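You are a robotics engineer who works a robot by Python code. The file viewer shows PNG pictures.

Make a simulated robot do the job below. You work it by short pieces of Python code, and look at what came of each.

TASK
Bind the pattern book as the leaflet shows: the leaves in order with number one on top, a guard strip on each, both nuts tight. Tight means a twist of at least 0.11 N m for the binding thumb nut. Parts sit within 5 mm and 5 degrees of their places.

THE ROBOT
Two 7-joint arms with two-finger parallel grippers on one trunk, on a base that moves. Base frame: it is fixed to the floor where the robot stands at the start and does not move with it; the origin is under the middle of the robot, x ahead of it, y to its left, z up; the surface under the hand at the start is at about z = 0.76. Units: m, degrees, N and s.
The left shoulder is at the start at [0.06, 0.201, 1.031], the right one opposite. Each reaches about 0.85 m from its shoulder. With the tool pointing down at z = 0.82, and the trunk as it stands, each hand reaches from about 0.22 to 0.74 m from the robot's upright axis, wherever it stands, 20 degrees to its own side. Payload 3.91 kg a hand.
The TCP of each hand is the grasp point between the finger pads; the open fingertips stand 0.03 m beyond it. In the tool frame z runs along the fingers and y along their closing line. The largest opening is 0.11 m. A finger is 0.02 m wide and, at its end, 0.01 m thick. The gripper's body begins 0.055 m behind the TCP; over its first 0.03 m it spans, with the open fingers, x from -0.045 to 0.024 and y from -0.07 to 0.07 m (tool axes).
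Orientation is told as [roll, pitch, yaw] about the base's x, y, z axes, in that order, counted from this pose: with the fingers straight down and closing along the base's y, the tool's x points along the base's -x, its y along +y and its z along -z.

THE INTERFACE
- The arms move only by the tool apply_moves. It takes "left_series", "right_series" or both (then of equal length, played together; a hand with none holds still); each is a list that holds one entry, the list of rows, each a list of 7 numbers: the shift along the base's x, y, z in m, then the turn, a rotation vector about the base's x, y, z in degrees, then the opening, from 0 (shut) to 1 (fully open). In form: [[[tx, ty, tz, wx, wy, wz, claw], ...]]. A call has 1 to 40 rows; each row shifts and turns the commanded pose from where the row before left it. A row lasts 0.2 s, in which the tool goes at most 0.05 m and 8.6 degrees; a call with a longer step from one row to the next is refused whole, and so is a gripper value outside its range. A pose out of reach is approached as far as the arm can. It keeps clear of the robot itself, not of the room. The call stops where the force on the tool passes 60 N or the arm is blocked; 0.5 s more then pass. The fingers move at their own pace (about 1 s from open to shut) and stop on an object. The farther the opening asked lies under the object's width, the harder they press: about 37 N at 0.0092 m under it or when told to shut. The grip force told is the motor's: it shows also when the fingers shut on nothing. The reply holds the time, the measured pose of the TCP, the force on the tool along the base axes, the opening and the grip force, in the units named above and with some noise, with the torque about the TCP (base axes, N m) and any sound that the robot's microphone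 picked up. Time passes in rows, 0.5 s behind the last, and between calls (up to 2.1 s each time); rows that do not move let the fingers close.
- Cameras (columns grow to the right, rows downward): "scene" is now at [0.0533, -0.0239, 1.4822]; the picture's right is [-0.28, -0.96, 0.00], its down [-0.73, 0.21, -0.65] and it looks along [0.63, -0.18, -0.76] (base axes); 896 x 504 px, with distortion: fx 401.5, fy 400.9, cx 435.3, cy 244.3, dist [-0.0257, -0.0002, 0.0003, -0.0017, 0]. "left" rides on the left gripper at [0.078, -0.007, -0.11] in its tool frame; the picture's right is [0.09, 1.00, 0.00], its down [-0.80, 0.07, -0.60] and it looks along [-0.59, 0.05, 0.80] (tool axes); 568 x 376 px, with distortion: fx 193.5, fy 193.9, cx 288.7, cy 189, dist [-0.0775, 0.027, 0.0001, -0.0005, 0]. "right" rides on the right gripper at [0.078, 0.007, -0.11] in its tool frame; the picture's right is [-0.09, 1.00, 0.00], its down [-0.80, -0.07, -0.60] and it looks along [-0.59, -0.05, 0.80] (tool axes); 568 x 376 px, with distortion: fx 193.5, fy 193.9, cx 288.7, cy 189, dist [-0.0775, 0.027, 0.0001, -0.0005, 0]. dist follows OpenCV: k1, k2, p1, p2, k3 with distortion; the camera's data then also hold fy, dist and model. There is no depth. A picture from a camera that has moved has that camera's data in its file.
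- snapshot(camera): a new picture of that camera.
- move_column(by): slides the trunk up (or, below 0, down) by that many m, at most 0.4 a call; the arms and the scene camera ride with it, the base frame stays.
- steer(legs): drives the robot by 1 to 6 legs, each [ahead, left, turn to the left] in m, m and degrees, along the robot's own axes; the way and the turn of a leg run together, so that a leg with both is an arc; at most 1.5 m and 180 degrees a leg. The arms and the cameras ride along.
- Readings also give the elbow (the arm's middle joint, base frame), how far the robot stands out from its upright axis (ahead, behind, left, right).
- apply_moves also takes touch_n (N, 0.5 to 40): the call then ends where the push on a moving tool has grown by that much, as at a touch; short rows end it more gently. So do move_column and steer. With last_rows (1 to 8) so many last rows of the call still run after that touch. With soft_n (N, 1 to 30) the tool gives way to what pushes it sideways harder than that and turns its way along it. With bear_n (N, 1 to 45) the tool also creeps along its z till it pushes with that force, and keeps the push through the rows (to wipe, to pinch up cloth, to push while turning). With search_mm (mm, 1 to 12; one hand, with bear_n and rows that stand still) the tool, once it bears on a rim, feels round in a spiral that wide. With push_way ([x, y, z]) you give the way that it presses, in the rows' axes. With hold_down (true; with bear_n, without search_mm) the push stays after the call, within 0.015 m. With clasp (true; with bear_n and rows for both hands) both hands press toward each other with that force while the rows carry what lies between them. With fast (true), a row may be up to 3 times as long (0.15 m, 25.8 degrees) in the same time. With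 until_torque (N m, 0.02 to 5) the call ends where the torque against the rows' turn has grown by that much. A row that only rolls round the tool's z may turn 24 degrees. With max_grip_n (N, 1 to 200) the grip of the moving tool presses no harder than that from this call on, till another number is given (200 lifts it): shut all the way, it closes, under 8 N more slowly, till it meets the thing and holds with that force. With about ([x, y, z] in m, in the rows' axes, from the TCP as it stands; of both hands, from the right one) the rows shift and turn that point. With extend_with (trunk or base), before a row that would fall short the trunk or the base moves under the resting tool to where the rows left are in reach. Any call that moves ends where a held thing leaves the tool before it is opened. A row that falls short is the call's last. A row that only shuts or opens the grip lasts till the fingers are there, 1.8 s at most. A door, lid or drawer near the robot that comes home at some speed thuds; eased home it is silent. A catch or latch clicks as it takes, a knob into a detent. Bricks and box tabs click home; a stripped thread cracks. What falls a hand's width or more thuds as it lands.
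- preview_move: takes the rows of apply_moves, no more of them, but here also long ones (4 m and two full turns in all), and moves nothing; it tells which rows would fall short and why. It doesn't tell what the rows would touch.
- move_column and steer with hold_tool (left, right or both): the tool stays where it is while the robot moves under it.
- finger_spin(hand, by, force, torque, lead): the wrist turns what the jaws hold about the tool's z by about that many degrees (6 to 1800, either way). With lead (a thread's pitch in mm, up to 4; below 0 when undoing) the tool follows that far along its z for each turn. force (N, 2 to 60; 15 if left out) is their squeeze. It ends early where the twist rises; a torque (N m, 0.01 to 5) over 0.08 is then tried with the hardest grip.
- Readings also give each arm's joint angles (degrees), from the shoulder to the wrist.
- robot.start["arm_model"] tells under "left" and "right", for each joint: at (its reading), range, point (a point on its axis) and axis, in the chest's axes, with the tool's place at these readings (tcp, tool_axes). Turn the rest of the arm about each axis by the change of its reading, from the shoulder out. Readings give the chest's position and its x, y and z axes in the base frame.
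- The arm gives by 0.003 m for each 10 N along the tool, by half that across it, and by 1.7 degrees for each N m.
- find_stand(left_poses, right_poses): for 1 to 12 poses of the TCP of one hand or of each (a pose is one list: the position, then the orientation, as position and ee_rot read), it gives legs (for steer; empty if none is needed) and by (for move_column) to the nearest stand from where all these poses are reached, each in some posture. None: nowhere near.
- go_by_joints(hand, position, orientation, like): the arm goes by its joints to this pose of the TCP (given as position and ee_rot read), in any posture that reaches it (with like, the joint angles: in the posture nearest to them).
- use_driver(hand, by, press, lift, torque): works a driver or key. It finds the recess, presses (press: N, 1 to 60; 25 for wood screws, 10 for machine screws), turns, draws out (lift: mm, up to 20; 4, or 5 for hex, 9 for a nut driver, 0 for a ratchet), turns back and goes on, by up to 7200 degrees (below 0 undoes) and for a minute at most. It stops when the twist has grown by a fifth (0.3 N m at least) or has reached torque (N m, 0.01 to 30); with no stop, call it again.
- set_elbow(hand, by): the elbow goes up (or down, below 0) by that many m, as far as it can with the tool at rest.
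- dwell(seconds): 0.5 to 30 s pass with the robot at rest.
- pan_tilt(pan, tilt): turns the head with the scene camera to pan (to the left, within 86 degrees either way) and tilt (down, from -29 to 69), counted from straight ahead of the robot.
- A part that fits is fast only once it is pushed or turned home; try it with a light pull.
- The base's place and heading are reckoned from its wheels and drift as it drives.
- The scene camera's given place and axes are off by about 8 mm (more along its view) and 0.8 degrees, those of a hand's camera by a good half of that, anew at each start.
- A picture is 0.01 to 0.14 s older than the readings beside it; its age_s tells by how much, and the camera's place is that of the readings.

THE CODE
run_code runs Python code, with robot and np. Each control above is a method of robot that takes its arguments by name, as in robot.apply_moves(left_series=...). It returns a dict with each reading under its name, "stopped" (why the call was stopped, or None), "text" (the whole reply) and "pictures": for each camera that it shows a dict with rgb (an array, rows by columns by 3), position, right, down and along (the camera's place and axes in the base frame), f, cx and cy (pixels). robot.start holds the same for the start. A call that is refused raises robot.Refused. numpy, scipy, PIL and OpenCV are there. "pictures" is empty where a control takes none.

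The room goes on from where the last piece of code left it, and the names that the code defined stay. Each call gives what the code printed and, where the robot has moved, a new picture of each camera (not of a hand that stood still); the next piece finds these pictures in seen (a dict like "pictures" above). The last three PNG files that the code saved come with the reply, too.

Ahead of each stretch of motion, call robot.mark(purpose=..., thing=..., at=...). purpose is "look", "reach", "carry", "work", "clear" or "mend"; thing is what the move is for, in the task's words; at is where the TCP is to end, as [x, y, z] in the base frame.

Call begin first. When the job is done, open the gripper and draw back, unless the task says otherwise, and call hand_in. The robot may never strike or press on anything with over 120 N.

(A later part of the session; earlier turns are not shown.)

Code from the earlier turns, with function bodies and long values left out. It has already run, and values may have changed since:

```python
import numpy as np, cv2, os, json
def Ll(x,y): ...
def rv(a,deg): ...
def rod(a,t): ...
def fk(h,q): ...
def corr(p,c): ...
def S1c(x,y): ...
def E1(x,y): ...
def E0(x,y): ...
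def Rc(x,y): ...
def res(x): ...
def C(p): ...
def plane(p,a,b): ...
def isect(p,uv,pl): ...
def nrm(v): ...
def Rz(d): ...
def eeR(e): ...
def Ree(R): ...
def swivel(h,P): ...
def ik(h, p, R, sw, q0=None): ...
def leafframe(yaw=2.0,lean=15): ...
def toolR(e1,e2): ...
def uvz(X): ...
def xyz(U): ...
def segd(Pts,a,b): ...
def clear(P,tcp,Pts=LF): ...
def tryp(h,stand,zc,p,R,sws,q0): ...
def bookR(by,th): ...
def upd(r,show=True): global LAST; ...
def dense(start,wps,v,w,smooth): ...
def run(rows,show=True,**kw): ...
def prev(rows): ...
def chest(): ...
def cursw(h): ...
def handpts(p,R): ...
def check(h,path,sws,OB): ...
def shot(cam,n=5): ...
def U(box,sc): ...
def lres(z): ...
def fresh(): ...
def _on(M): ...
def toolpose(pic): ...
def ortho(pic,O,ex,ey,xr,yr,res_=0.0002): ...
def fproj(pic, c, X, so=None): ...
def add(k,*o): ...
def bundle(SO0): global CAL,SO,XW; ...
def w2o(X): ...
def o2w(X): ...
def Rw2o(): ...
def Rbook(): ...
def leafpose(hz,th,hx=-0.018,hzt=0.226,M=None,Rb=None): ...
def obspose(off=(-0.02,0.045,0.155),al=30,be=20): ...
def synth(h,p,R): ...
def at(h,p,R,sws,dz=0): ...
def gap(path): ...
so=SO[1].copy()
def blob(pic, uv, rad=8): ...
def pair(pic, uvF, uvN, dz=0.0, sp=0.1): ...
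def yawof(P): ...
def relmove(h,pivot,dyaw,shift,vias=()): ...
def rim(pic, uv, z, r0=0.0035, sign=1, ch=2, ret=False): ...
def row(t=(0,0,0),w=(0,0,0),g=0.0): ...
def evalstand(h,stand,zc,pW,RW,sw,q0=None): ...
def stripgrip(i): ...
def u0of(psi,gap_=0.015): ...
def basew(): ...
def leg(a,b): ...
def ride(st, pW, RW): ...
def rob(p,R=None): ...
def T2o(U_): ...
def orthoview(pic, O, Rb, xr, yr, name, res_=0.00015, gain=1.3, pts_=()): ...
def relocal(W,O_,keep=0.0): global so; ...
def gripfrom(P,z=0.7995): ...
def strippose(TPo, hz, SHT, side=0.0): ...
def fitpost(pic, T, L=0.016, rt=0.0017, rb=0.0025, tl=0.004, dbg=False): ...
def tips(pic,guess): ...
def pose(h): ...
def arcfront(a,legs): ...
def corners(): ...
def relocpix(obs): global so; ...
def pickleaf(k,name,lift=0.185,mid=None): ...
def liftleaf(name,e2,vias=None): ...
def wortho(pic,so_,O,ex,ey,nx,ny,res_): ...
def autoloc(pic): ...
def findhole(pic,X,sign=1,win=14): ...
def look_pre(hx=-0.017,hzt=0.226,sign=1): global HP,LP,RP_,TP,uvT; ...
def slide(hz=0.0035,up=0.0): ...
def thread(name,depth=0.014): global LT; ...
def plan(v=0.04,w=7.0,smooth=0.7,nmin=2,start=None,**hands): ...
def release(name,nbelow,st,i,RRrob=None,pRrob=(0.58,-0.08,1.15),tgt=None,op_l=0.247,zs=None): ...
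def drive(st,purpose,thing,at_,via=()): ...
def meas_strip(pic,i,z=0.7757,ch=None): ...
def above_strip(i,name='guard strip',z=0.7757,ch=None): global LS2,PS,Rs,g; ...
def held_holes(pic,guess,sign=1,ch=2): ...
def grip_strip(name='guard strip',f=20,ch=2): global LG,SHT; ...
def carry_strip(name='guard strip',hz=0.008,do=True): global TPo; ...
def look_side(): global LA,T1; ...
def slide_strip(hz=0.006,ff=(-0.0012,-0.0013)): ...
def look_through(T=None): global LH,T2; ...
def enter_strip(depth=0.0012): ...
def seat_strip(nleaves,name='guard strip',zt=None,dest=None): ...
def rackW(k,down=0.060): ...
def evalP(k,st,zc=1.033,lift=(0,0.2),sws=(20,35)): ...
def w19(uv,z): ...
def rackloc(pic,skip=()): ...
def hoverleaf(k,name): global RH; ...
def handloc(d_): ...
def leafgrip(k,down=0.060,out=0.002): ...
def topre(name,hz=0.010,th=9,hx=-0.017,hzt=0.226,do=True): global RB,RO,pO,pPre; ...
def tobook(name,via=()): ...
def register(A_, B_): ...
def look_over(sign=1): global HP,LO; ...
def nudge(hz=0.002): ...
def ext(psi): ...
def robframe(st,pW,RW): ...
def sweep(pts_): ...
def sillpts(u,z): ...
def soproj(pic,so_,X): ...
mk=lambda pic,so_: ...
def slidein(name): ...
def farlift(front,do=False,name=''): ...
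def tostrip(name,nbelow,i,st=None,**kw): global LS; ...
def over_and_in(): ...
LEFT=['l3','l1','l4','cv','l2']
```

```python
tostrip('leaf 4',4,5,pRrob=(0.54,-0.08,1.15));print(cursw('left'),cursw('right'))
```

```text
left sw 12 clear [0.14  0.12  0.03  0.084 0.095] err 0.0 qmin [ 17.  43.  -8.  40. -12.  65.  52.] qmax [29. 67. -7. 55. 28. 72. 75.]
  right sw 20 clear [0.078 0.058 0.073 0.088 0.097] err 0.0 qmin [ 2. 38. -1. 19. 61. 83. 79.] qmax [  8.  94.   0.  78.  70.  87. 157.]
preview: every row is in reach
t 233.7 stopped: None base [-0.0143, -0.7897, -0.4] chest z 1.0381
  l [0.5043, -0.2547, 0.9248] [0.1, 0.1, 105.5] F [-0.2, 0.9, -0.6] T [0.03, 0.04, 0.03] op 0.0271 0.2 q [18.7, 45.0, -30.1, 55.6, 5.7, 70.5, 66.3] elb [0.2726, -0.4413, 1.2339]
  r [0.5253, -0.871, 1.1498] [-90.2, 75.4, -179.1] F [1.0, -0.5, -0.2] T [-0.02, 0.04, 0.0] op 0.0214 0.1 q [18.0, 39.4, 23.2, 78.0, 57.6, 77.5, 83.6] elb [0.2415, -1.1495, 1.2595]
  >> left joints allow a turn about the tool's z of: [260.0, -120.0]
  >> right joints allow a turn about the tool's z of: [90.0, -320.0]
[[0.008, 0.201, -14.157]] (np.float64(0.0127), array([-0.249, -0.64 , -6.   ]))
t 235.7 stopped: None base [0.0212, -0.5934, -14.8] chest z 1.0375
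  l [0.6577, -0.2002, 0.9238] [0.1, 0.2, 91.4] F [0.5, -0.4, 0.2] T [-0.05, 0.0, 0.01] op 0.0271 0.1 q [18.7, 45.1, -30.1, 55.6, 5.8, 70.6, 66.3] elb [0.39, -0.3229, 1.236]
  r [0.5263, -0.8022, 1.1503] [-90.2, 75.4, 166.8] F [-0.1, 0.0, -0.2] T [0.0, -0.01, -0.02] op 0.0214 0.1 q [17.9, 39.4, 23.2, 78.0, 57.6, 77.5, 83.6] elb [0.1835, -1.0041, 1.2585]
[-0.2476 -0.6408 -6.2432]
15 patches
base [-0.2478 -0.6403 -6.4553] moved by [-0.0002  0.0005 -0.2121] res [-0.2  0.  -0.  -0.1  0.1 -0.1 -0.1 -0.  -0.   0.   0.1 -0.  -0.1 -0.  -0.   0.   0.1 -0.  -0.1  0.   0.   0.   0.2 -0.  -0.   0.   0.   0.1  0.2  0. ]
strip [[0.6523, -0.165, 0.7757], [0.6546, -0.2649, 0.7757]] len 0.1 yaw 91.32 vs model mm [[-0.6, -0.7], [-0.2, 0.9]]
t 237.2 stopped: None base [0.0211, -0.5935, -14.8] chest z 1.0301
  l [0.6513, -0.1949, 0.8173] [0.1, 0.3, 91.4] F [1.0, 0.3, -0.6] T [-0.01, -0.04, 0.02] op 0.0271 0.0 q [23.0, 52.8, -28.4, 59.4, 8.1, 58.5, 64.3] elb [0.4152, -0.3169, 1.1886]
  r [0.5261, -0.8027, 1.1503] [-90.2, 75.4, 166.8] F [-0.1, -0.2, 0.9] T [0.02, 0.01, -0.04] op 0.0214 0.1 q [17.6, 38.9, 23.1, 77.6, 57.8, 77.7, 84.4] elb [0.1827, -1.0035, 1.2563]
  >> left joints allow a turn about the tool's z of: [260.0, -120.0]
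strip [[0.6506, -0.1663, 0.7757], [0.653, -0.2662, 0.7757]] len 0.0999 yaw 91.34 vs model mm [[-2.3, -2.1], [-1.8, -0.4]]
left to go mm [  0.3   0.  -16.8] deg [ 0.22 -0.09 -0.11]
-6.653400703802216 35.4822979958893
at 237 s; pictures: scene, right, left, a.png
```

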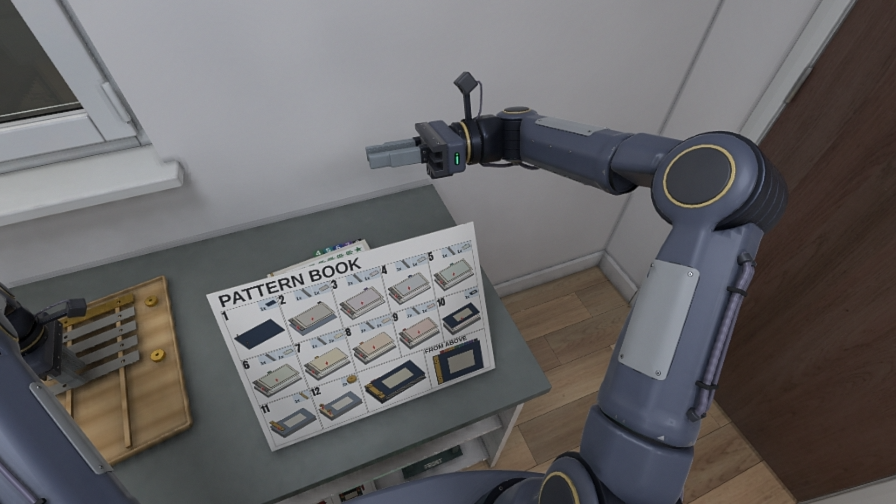

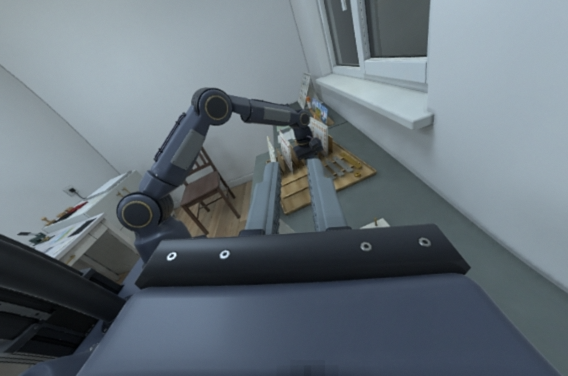

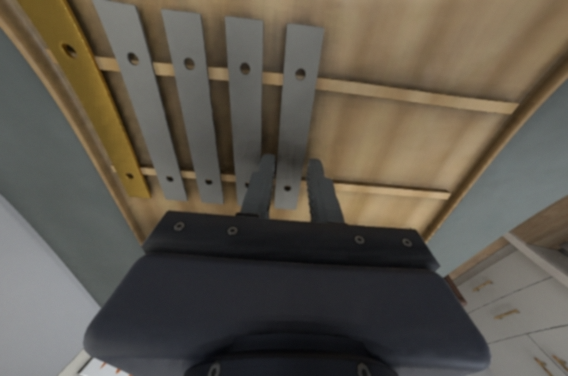

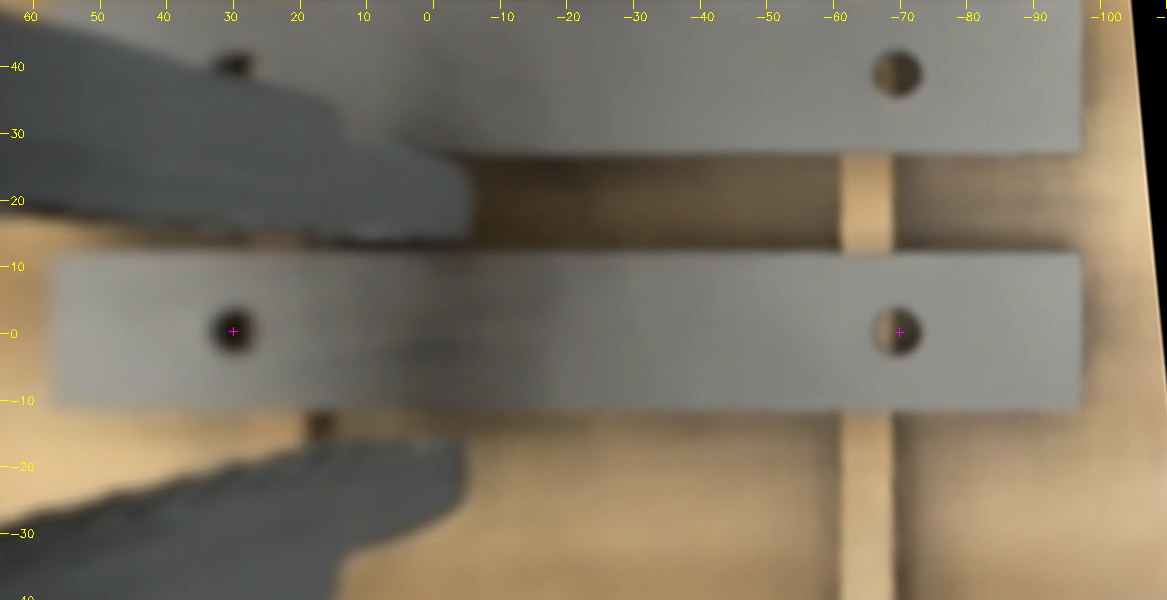

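```python
grip_strip();r=carry_strip();look_side()
```

```text
t 239.1 stopped: None base [0.0211, -0.5935, -14.8] chest z 1.0301
  l [0.6504, -0.1952, 0.7984] [0.1, -0.2, 91.5] F [0.8, 0.5, -0.1] T [0.0, -0.01, -0.01] op 0.0231 17.8 q [23.5, 54.5, -28.3, 59.6, 8.3, 56.5, 64.3] elb [0.4188, -0.3157, 1.1759]
  r [0.5261, -0.8027, 1.1503] [-90.2, 75.4, 166.8] F [-0.6, -0.8, -0.4] T [-0.03, -0.02, -0.01] op 0.0214 0.0 q [17.6, 38.9, 23.1, 77.6, 57.8, 77.7, 84.4] elb [0.1827, -1.0035, 1.2563]
  >> left joints allow a turn about the tool's z of: [260.0, -120.0]
rim [([287.1, 199.3], np.float64(3.0), np.float64(0.11)), ([301.6, 76.8], np.float64(3.66), np.float64(0.17))]
holes in tool [[-0.0306, -0.0001, 0.0237], [0.0694, -0.0, 0.0234]]
  left sw 10 clear [0.157 0.137 0.054 0.091 0.078] err 0.0 qmin [ -2.  46. -13.  60. -12.  57.  16.] qmax [ 33.  57.  -8.  69. -12.  61.  75.]
preview: every row is in reach
t 243.8 stopped: None base [0.0211, -0.5935, -14.8] chest z 1.031
  l [0.6729, -0.511, 0.8402] [-0.1, -0.3, -1.3] F [0.1, 0.6, -0.7] T [-0.02, -0.02, -0.02] op 0.0231 17.9 q [-1.5, 56.2, -10.8, 64.8, -13.0, 58.0, 15.9] elb [0.4137, -0.4333, 1.2129]
  r [0.5259, -0.8021, 1.1507] [-90.4, 75.4, 166.7] F [0.2, 0.4, -0.1] T [0.02, 0.04, 0.0] op 0.0214 0.1 q [17.7, 38.9, 23.1, 77.6, 57.8, 77.7, 84.4] elb [0.1827, -1.0035, 1.2563]
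  >> left joints allow a turn about the tool's z of: [210.0, -190.0]
tips [[0.7021, -0.5736, 0.8071], [0.6021, -0.5712, 0.8071]] -1.34 vs model mm [[-1.0, 0.4, 0.0], [0.0, 0.3, 0.0]]
at 244 s; pictures: scene, left, a.png
```

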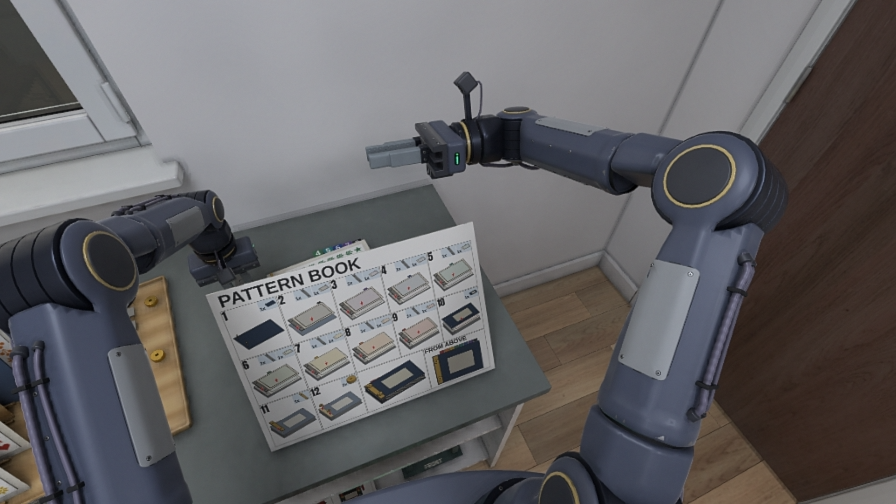

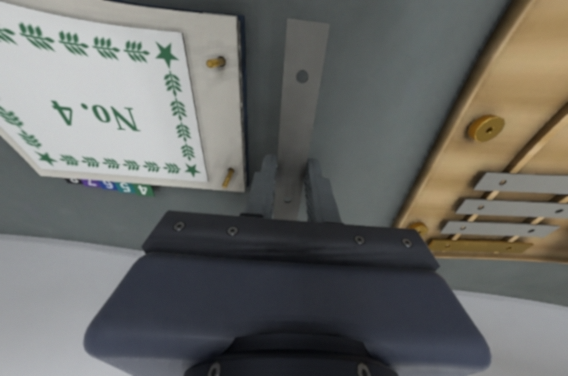

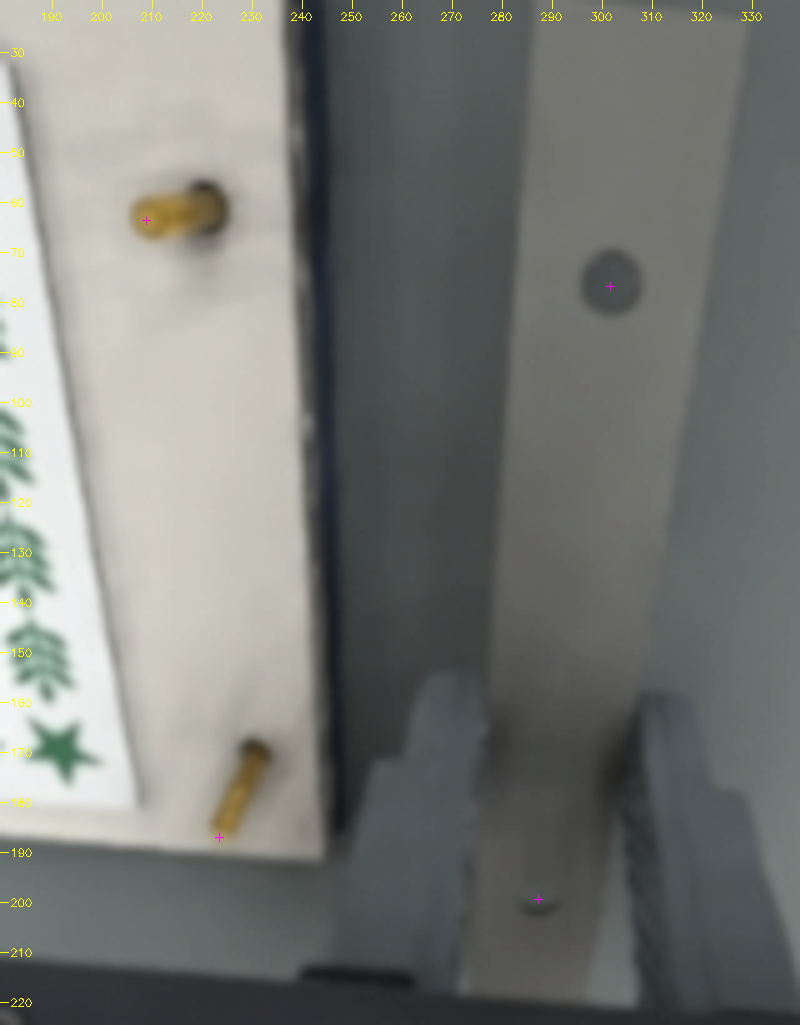

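```python
over_and_in()
```

```text
t 245.4 stopped: None base [0.0211, -0.5935, -14.8] chest z 1.031
  l [0.6698, -0.5725, 0.8382] [0.2, 0.2, -1.4] F [0.5, -0.9, 0.2] T [-0.01, 0.01, -0.04] op 0.0231 17.6 q [-7.0, 60.5, -10.7, 60.7, -12.5, 60.4, 21.5] elb [0.4179, -0.4682, 1.1947]
  r [0.5258, -0.8023, 1.1507] [-90.4, 75.4, 166.6] F [0.4, -0.4, -0.1] T [0.0, 0.0, 0.03] op 0.0214 0.0 q [17.7, 38.9, 23.1, 77.6, 57.8, 77.7, 84.4] elb [0.1827, -1.0035, 1.2563]
  >> left joints allow a turn about the tool's z of: [210.0, -180.0]
holes-tips by arm mm [[-2.0, -0.6, 6.53], [-2.62, -0.47, 7.16]] by sight [[-0.16, 0.56, 6.53], [-0.78, 0.69, 7.16]]
t 246.6 stopped: None base [0.0211, -0.5935, -14.8] chest z 1.031
  l [0.6717, -0.5733, 0.8304] [0.2, 0.2, -1.4] F [0.0, 0.3, -0.9] T [0.0, -0.02, 0.0] op 0.0231 18.3 q [-6.7, 61.6, -10.7, 60.1, -12.5, 60.0, 21.4] elb [0.4176, -0.4718, 1.1938]
  r [0.5258, -0.8023, 1.1506] [-90.4, 75.4, 166.6] F [0.3, 0.2, 0.6] T [-0.03, 0.02, -0.01] op 0.0214 0.1 q [17.7, 38.9, 23.1, 77.6, 57.8, 77.7, 84.4] elb [0.1827, -1.0035, 1.2563]
  >> left joints allow a turn about the tool's z of: [210.0, -170.0]
holes-tips by arm mm [[3.47, -0.6, -1.89], [2.85, -0.58, -1.06]] by sight [[1.56, -0.28, -1.89], [0.94, -0.25, -1.06]]
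at 247 s; pictures: scene, left, b.png, a.png
```

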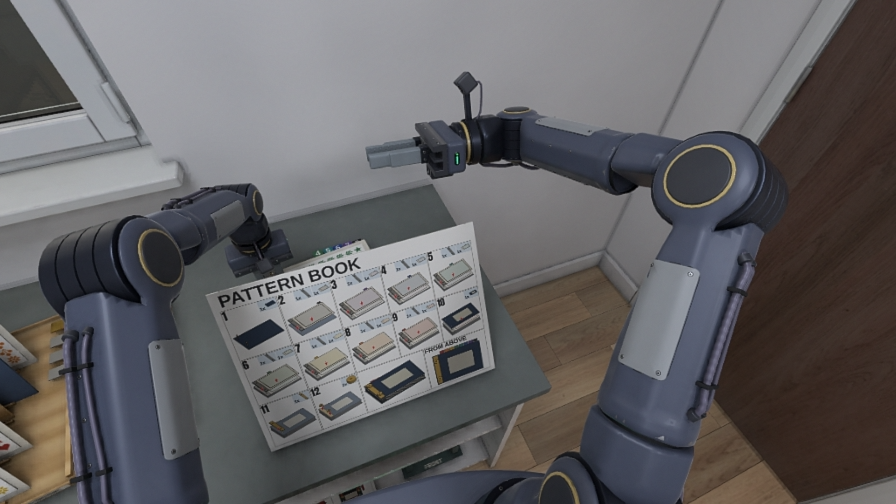

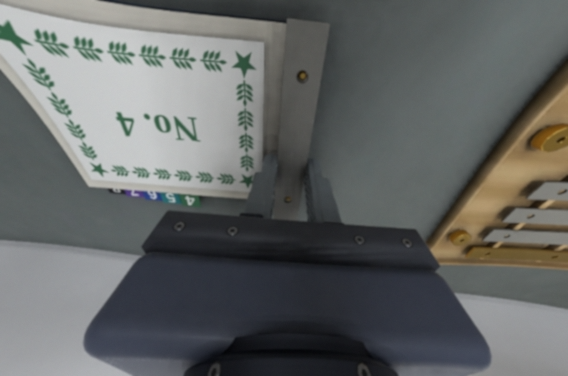

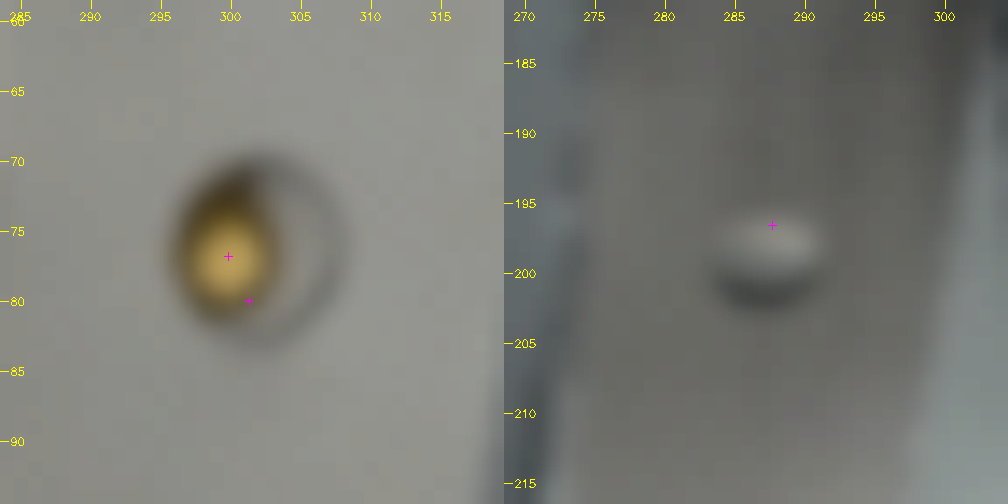

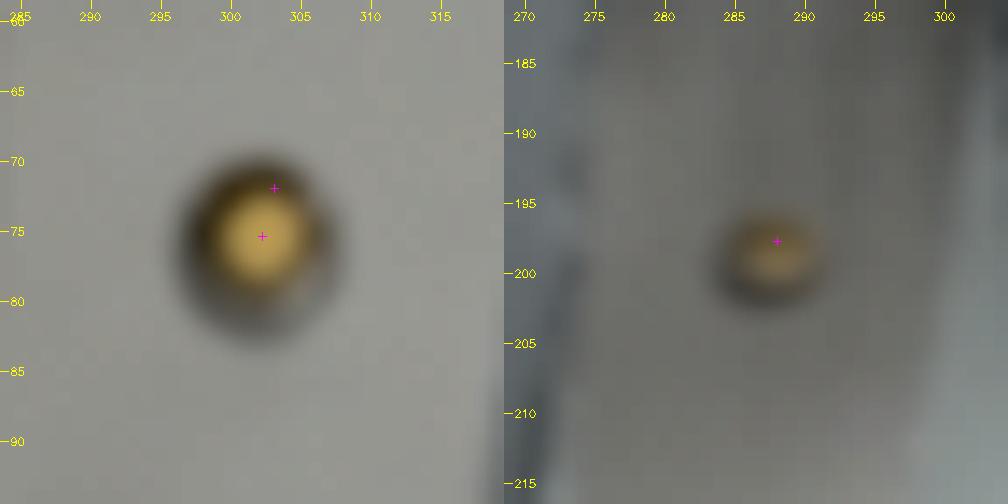

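```python
r=seat_strip(5)
import inspect
print(LEFT)
```

```text
t 248.1 stopped: None base [0.0211, -0.5935, -14.8] chest z 1.031
  l [0.671, -0.5747, 0.8097] [0.2, 0.2, -1.4] F [-0.1, -0.1, -0.2] T [0.0, -0.02, 0.02] op 0.0231 18.0 q [-6.0, 63.7, -10.7, 59.9, -12.5, 57.8, 21.5] elb [0.4265, -0.4721, 1.1811]
  r [0.5258, -0.8023, 1.1507] [-90.4, 75.4, 166.6] F [-0.9, -0.2, -1.1] T [0.03, 0.02, 0.02] op 0.0214 0.1 q [17.7, 38.9, 23.1, 77.6, 57.8, 77.7, 84.4] elb [0.1827, -1.0035, 1.2563]
  >> left joints allow a turn about the tool's z of: [210.0, -180.0]
let go at [ 0.6721 -0.5742  0.8083]
t 252.6 stopped: None base [0.0211, -0.5935, -14.8] chest z 1.0301
  l [0.6491, -0.3648, 1.0996] [-21.2, 31.0, 62.9] F [-0.1, 0.4, 0.3] T [0.04, 0.01, 0.0] op 0.108 0.0 q [18.3, 29.7, -11.0, 55.7, 24.7, 88.3, 54.1] elb [0.3186, -0.3084, 1.2909]
  r [0.5259, -0.8031, 1.1507] [-90.3, 75.5, 166.7] F [-0.5, 0.6, 0.4] T [0.0, -0.03, -0.02] op 0.0214 0.0 q [17.6, 39.0, 23.1, 77.5, 57.8, 77.7, 84.5] elb [0.1817, -1.0031, 1.254]
  >> left joints allow a turn about the tool's z of: [240.0, -120.0]
['l3', 'l1', 'l4', 'cv', 'l2']
at 253 s; pictures: scene, left, b.png
```

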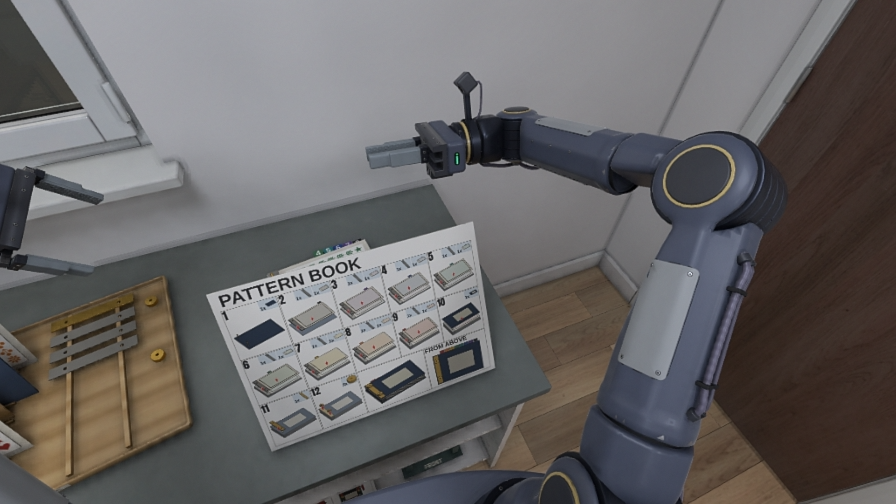

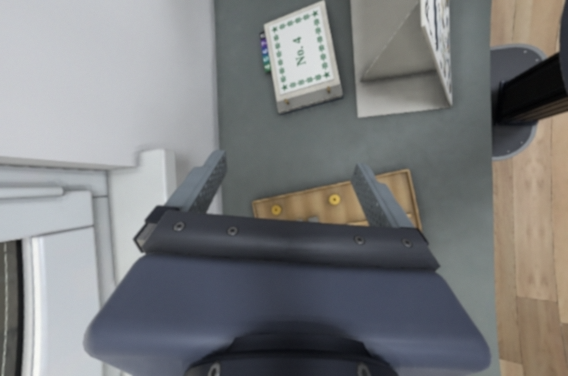

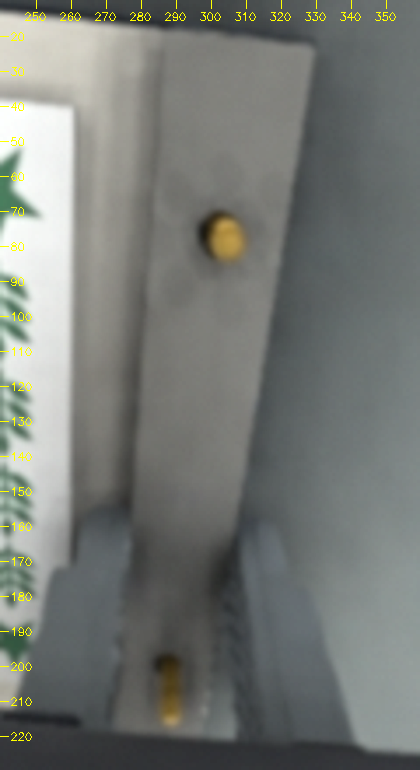

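```python
LEFT=['l3','l1','cv','l2']
print(basew(),cursw('right'),cursw('left'))
for P in [(-0.33,-0.12,8.3),(-0.31,-0.14,8.3),(-0.31,-0.16,8.3),(-0.33,-0.16,8.3),(-0.33,-0.20,12)]:
    evalP('l3',P,sws=(36,45));print('sweep',sweep([basew(),P]),arcfront(basew(),[leg(basew(),np.array(P))]))
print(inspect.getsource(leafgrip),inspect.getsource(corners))
```

```text
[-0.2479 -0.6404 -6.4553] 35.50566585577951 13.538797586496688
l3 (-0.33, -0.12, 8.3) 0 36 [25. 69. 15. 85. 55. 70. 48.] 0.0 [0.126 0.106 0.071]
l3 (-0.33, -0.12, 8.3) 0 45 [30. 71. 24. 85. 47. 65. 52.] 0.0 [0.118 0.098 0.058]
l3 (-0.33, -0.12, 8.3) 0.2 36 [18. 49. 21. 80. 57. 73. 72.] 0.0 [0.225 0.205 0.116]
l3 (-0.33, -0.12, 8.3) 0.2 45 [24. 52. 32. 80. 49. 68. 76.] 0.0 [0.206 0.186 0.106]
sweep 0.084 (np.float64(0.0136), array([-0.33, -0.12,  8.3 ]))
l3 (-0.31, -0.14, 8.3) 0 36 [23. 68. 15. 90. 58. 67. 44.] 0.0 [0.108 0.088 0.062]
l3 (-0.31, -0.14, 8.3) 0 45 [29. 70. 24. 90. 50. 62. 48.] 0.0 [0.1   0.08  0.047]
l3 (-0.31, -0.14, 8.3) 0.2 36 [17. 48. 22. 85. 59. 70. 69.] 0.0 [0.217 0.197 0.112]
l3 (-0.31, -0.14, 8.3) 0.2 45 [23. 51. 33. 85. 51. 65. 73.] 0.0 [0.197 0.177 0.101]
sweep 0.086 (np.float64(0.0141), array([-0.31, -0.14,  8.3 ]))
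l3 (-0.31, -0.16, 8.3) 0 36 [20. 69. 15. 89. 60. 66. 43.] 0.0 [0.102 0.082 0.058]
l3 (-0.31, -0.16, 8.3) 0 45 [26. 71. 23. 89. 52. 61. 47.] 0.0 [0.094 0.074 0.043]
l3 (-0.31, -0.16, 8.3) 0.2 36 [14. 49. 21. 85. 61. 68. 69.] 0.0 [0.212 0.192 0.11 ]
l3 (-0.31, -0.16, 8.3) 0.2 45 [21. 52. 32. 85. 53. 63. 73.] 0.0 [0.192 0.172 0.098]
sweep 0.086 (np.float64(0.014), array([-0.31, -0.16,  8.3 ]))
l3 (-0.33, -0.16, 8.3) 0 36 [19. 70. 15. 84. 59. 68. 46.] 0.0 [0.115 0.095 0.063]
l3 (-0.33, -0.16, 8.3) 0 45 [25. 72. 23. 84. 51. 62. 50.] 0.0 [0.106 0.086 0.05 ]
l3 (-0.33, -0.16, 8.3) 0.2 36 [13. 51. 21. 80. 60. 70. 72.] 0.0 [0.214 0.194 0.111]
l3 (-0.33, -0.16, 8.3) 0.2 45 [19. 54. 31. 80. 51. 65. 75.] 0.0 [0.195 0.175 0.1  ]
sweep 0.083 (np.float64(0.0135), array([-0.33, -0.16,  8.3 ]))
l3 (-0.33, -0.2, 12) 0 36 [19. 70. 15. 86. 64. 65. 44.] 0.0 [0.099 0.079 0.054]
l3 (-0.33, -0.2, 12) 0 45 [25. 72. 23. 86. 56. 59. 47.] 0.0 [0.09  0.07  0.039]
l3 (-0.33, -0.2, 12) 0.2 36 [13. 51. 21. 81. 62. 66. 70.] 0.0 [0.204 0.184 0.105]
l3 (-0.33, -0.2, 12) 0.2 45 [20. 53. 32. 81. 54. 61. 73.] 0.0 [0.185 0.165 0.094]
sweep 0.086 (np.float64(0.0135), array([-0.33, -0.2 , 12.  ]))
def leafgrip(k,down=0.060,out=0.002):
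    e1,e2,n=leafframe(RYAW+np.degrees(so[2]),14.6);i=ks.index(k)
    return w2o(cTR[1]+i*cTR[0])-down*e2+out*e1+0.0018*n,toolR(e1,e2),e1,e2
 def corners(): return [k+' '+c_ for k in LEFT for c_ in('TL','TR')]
at 253 s; pictures: none, as the robot has not moved
```

```python
P3=(-0.33,-0.15,8.3)
r=drive(P3,'reach','leaf 3',w2o(rackW('l3')[0]));assert r['stopped'] is None
rackloc(shot('scene'));print(basew())
r=hoverleaf('l3','leaf 3')
```

```text
[[-0.074, 0.493, 14.755]] (np.float64(0.0135), array([-0.33, -0.15,  8.3 ]))
t 255.6 stopped: None base [0.0073, -0.0968, -0.7] chest z 1.0304
  l [0.5624, 0.2768, 1.1005] [-21.1, 31.1, 76.8] F [-0.3, -0.8, 0.8] T [0.03, -0.02, 0.0] op 0.108 0.1 q [18.2, 29.7, -11.0, 55.7, 24.7, 88.2, 54.2] elb [0.2305, 0.2505, 1.2898]
  r [0.5499, -0.177, 1.1499] [-90.4, 75.4, -179.5] F [-0.1, 0.3, 0.7] T [0.06, 0.02, -0.02] op 0.0214 0.0 q [17.7, 39.0, 23.1, 77.4, 57.8, 77.8, 84.5] elb [0.2659, -0.4512, 1.2542]
[-0.3336 -0.1509  7.6447]
['_tNL', '_tNR', '_tFR', '_n1', '_n2', '_lfb', '_r1', '_r2', '_lab', '_sail', '_sail2']
base [-0.328  -0.1449  7.9176] moved by [0.0056 0.006  0.2729] res [-0.   0.1  0.   0.1 -0.   0.   0.1 -0.1 -0.3  0.1  0.1 -0.1  0.1 -0.1 -0.  -0.  -0.1  0.2 -0.   0.   0.3 -0. ]
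[-0.328  -0.1449  7.9176]
  right sw 25 clear [0.198 0.178 0.102 0.094 0.22 ] err 0.0 qmin [ 8. 38.  6. 77. 66. 76. 55.] qmax [ 9. 55.  7. 86. 68. 84. 81.]
  right sw 35 clear [0.178 0.158 0.09  0.094 0.22 ] err 0.0 qmin [17. 39. 18. 77. 58. 69. 59.] qmax [17. 57. 22. 86. 60. 78. 84.]
preview: every row is in reach
t 257.6 stopped: None base [0.0073, -0.097, -0.7] chest z 1.0304
  l [0.5605, 0.2774, 1.1003] [-21.2, 31.1, 77.0] F [-1.0, -0.1, -0.2] T [0.03, 0.0, 0.0] op 0.108 0.0 q [18.2, 29.7, -11.0, 55.8, 24.7, 88.2, 54.2] elb [0.2307, 0.25, 1.2891]
  r [0.5308, -0.1225, 0.9649] [-90.4, 75.4, -179.4] F [0.6, -0.5, 0.9] T [0.02, 0.0, 0.0] op 0.0214 0.1 q [19.1, 57.4, 21.3, 86.8, 57.8, 67.0, 59.3] elb [0.3333, -0.4525, 1.1692]
  >> right joints allow a turn about the tool's z of: [120.0, -300.0]
at 258 s; pictures: scene, right, left, b.png
```

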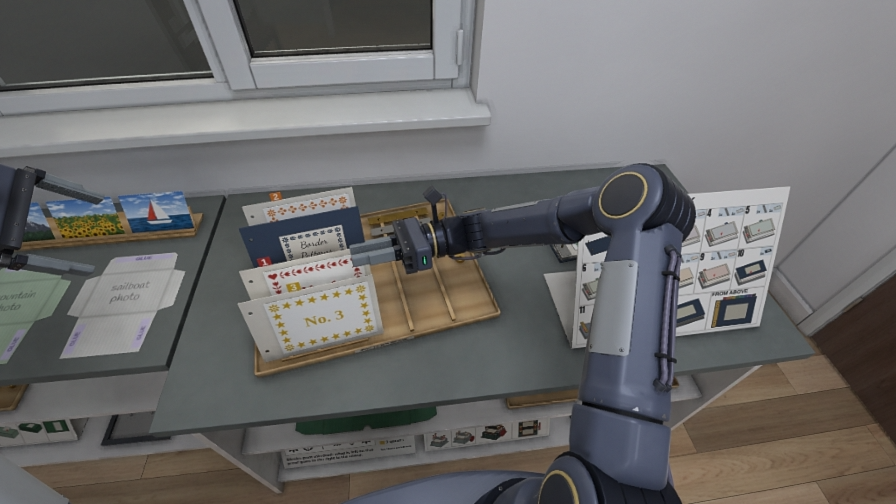

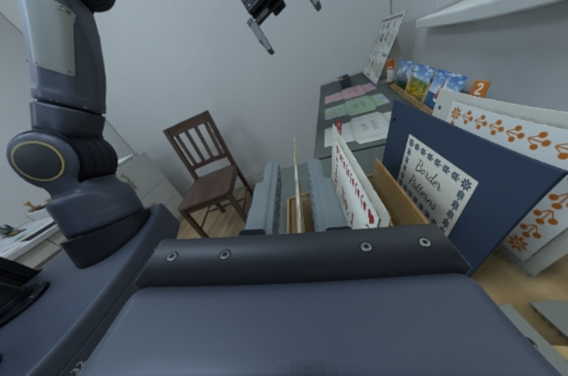

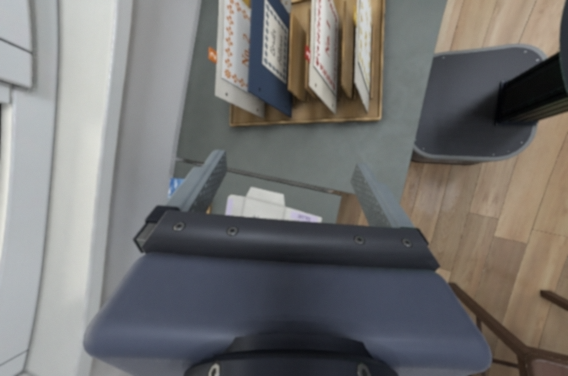

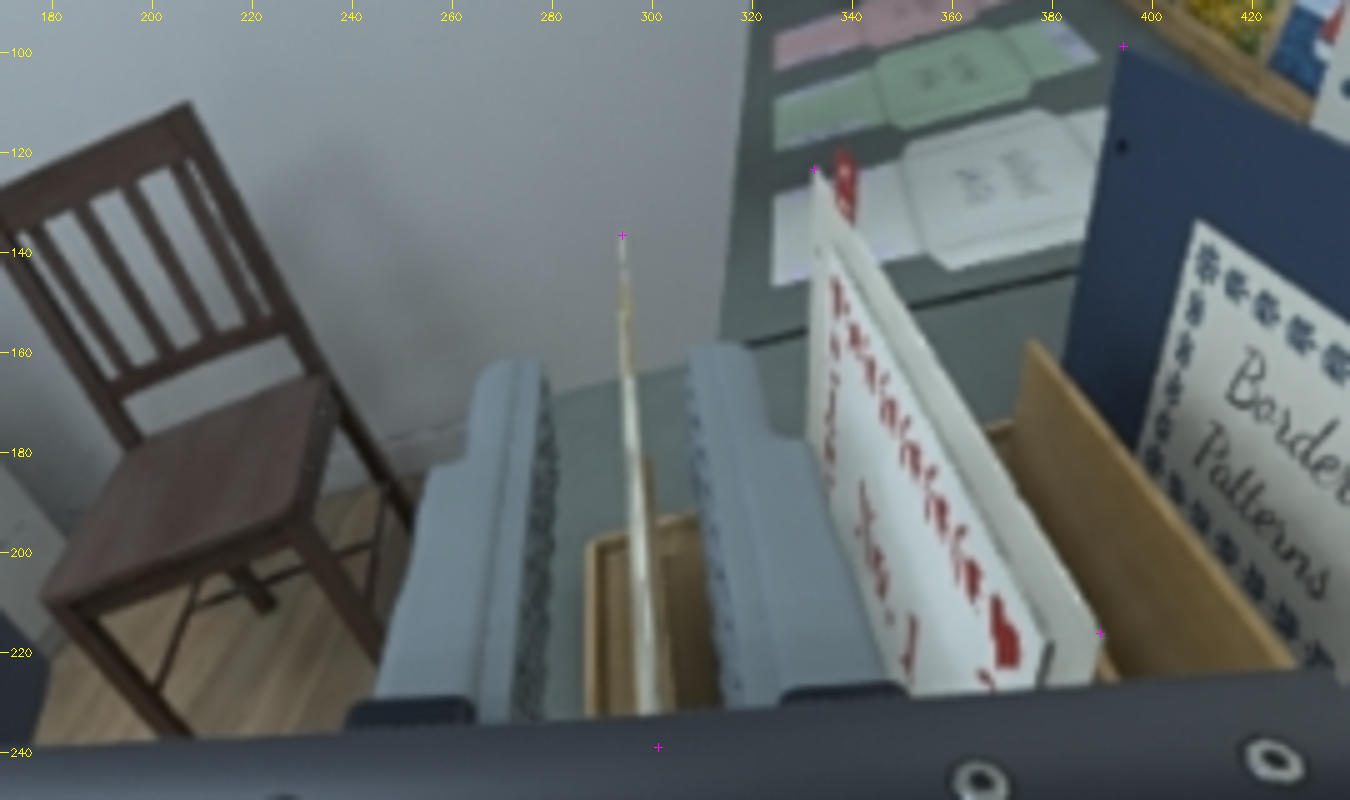

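```python
G,Rg_,e1,e2=pickleaf('l3','leaf 3')
r=liftleaf('leaf 3',e2)
```

```text
t 260.0 stopped: None base [0.0073, -0.097, -0.7] chest z 1.0304
  l [0.5606, 0.2774, 1.1003] [-21.1, 31.1, 77.0] F [0.5, 0.5, -0.3] T [0.0, 0.04, -0.03] op 0.108 0.1 q [18.2, 29.7, -11.0, 55.8, 24.7, 88.2, 54.2] elb [0.2307, 0.25, 1.2891]
  r [0.5038, -0.1255, 0.8625] [-89.6, 75.4, -177.9] F [0.5, -0.5, -0.5] T [-0.06, 0.01, -0.05] op 0.0024 37.4 q [22.9, 69.0, 18.3, 86.5, 54.8, 66.3, 47.8] elb [0.3522, -0.4661, 1.1001]
  >> right joints allow a turn about the tool's z of: [130.0, -290.0]
t 263.8 stopped: None base [0.0073, -0.097, -0.7] chest z 1.0304
  l [0.5606, 0.2772, 1.1003] [-21.2, 31.1, 77.0] F [-0.2, -0.9, 0.3] T [-0.02, 0.02, -0.03] op 0.108 0.1 q [18.2, 29.7, -11.0, 55.8, 24.7, 88.2, 54.2] elb [0.2307, 0.25, 1.2891]
  r [0.5854, -0.1408, 1.1695] [-80.4, 17.5, -178.9] F [0.2, 0.7, 0.0] T [0.01, 0.0, -0.02] op 0.0024 36.3 q [3.5, 39.5, 11.2, 67.0, 56.0, 75.1, 151.5] elb [0.2777, -0.407, 1.273]
  >> right joints allow a turn about the tool's z of: [20.0, -360.0]
at 264 s; pictures: scene, right
```

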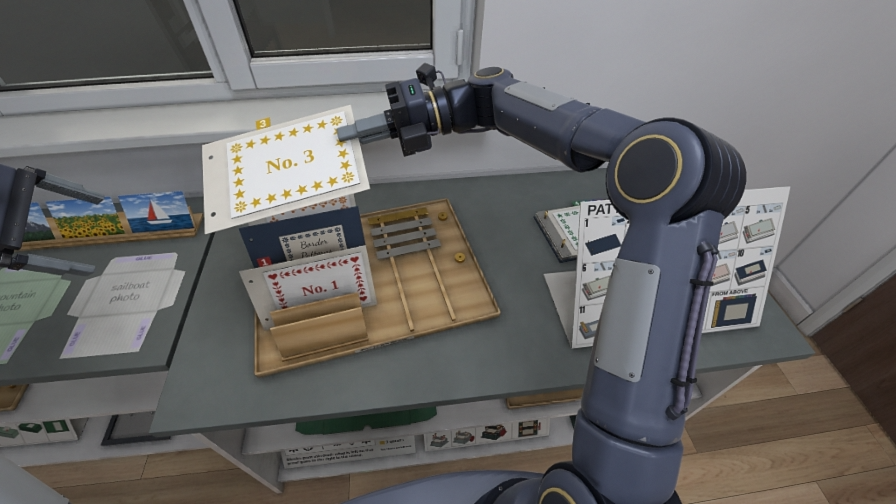

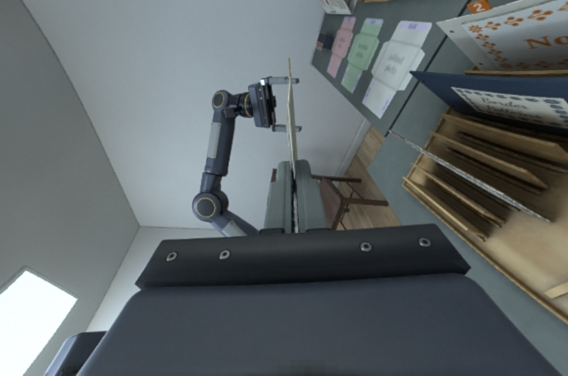

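```python
LEFT=['l1','cv','l2']
S3=shot('scene',6);so_S3=np.array(so).copy()
tobook('leaf 3'); r=topre('leaf 3'); look_pre()
```

```text
[[-0.021, -0.689, 0.382]] (np.float64(0.015), array([-0.252, -0.83 ,  8.3  ]))
t 267.9 stopped: None base [-0.0234, -0.7783, -1.6] chest z 1.0312
  l [0.535, -0.4076, 1.099] [-21.2, 31.1, 76.4] F [1.1, 0.2, -0.3] T [-0.02, 0.03, 0.02] op 0.108 0.0 q [18.2, 29.7, -11.0, 55.8, 24.7, 88.2, 54.2] elb [0.2047, -0.4297, 1.2864]
  r [0.5556, -0.8268, 1.1699] [-80.3, 17.6, -179.5] F [0.4, 0.4, -1.1] T [-0.05, -0.05, 0.01] op 0.0024 37.0 q [3.5, 39.5, 11.2, 67.0, 56.0, 75.1, 151.4] elb [0.2446, -1.0886, 1.2692]
[-0.2562 -0.8233  7.0176]
15 patches
base [-0.262  -0.8244  7.0635] moved by [-0.0058 -0.0011  0.0459] res [ 0.  -0.  -0.   0.  -0.  -0.   0.  -0.1 -0.   0.1  0.   0.  -0.  -0.  -0.   0.  -0.1  0.  -0.   0.1 -0.  -0.   0.1 -0.   0.   0.   0.   0.   0.1 -0. ]
gap 0.065
  left sw 15 clear [0.148 0.128 0.036 0.08  0.073] err 0.0 qmin [15. 30. -8. 39. 23. 63. 54.] qmax [19. 66. -4. 55. 25. 88. 61.]
  right sw 20 clear [0.065 0.045 0.057 0.121 0.109] err 0.0 qmin [ -3.  40.  -2.  19.  61.  80. 149.] qmax [  8.  92.   0.  67.  64.  87. 162.]
preview: every row is in reach
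leaf to leaflet 0.056
t 271.9 stopped: None base [-0.0234, -0.7781, -1.6] chest z 1.0307
  l [0.6696, -0.515, 0.8365] [-21.3, 31.3, 77.1] F [0.3, -0.1, 0.4] T [-0.01, 0.0, -0.02] op 0.108 0.0 q [15.5, 65.1, -7.1, 44.8, 27.8, 62.5, 52.3] elb [0.3414, -0.4591, 1.1402]
  r [0.6591, -0.83, 0.8542] [-81.0, -0.3, 178.6] F [0.1, -0.4, -0.6] T [-0.01, -0.01, 0.0] op 0.0024 37.3 q [9.3, 90.0, 7.7, 22.9, 52.6, 84.2, 157.4] elb [0.3637, -1.0389, 1.0094]
  >> left joints allow a turn about the tool's z of: [240.0, -130.0]
  >> right joints allow a turn about the tool's z of: [10.0, -330.0]
12.624839700054155 28.205505789133845
tips [[0.6984, -0.5837, 0.8073], [0.5984, -0.5813, 0.8073]] -1.34 holes [[0.6935, -0.6099, 0.8147], [0.5936, -0.6071, 0.8147]] -1.65 rim [(np.float64(3.29), np.float64(0.12)), (np.float64(3.46), np.float64(0.1))] in tool [[0.0303, 0.0045, 0.2249], [-0.0697, 0.0048, 0.2254]]
at 272 s; pictures: scene, right, left, a.png, b.png
```

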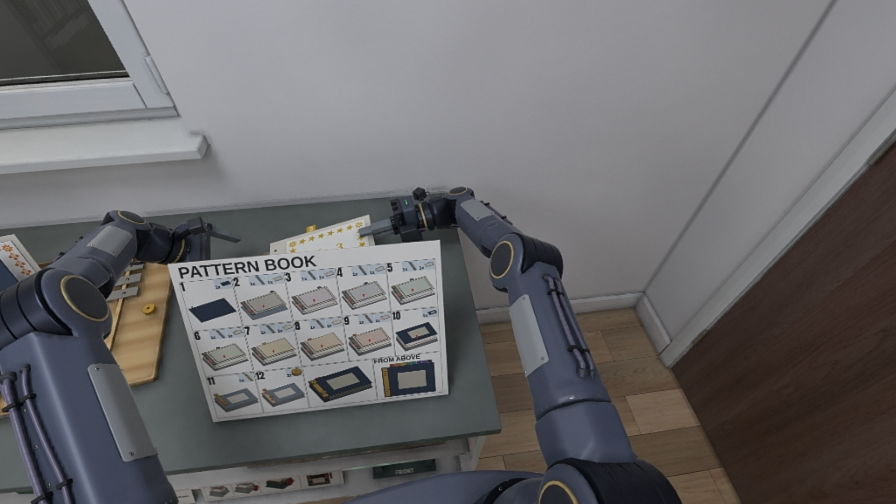

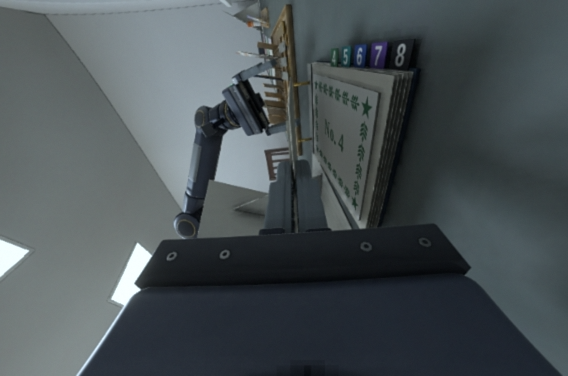

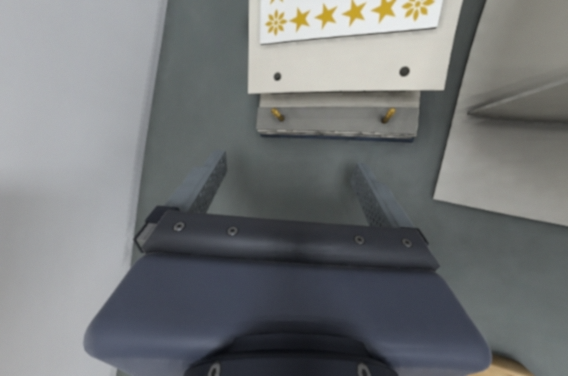

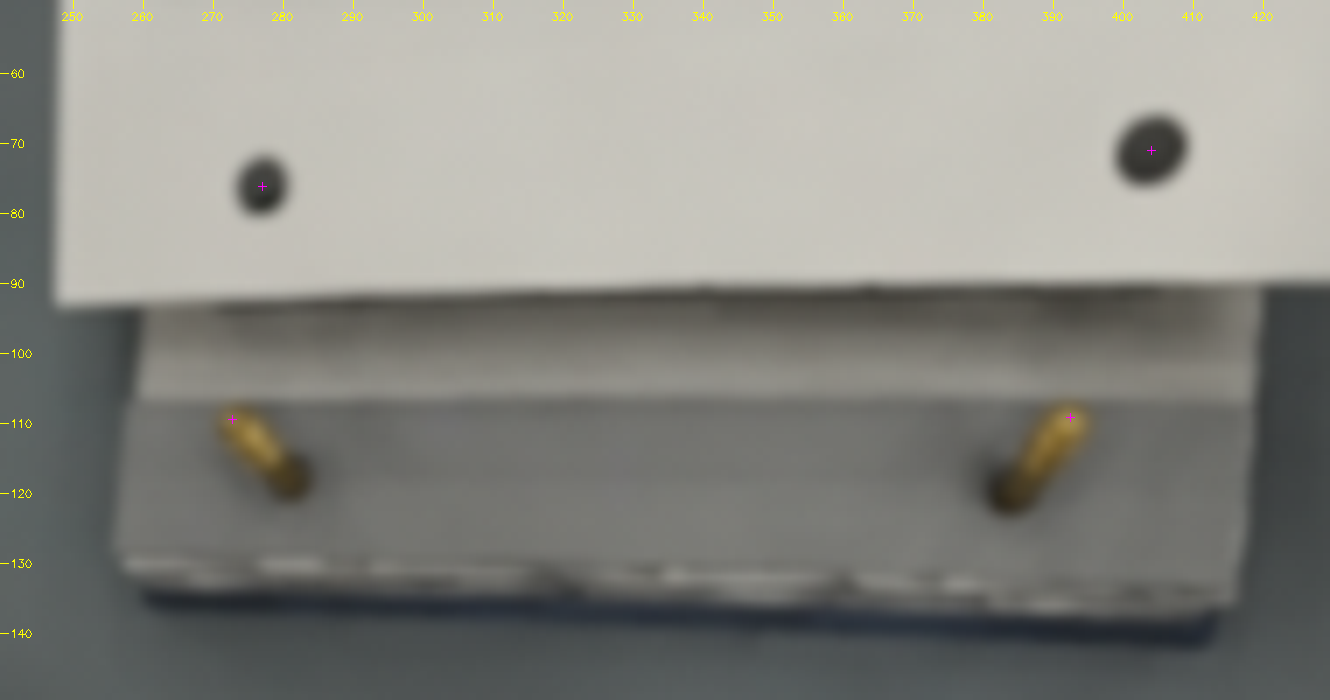

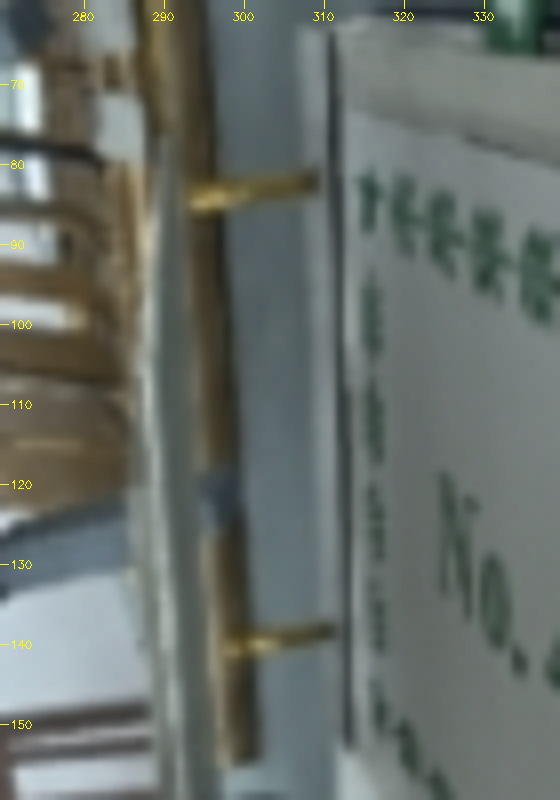

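```python
r=slide(0.0035,0.001); look_over()
```

```text
t 273.1 stopped: None base [-0.0234, -0.7781, -1.6] chest z 1.0307
  l [0.6697, -0.5149, 0.8363] [-21.2, 31.3, 77.3] F [0.1, 0.5, -1.1] T [0.01, -0.01, 0.03] op 0.108 0.0 q [15.5, 65.1, -7.1, 44.8, 27.8, 62.5, 52.3] elb [0.3414, -0.4591, 1.1402]
  r [0.6653, -0.8022, 0.8495] [-81.0, -0.3, 178.8] F [-0.4, 0.1, -0.1] T [-0.04, -0.05, -0.03] op 0.0024 36.1 q [6.7, 94.7, 8.0, 15.4, 52.6, 84.3, 160.5] elb [0.3646, -1.0143, 0.9927]
  >> right joints allow a turn about the tool's z of: [10.0, -330.0]
cam moved [ 0.1  0.1 -0.2]
background shift mm [[0.12, 0.01, 0.0], [0.02, 0.07, 0.0], [0.01, 0.01, 0.0]]
holes - tips mm [[2.55, 0.01, 2.9], [2.57, 0.57, 2.9]] rim [(np.float64(3.13), np.float64(0.1)), (np.float64(3.36), np.float64(0.06))]
at 273 s; pictures: scene, right, a.png
```

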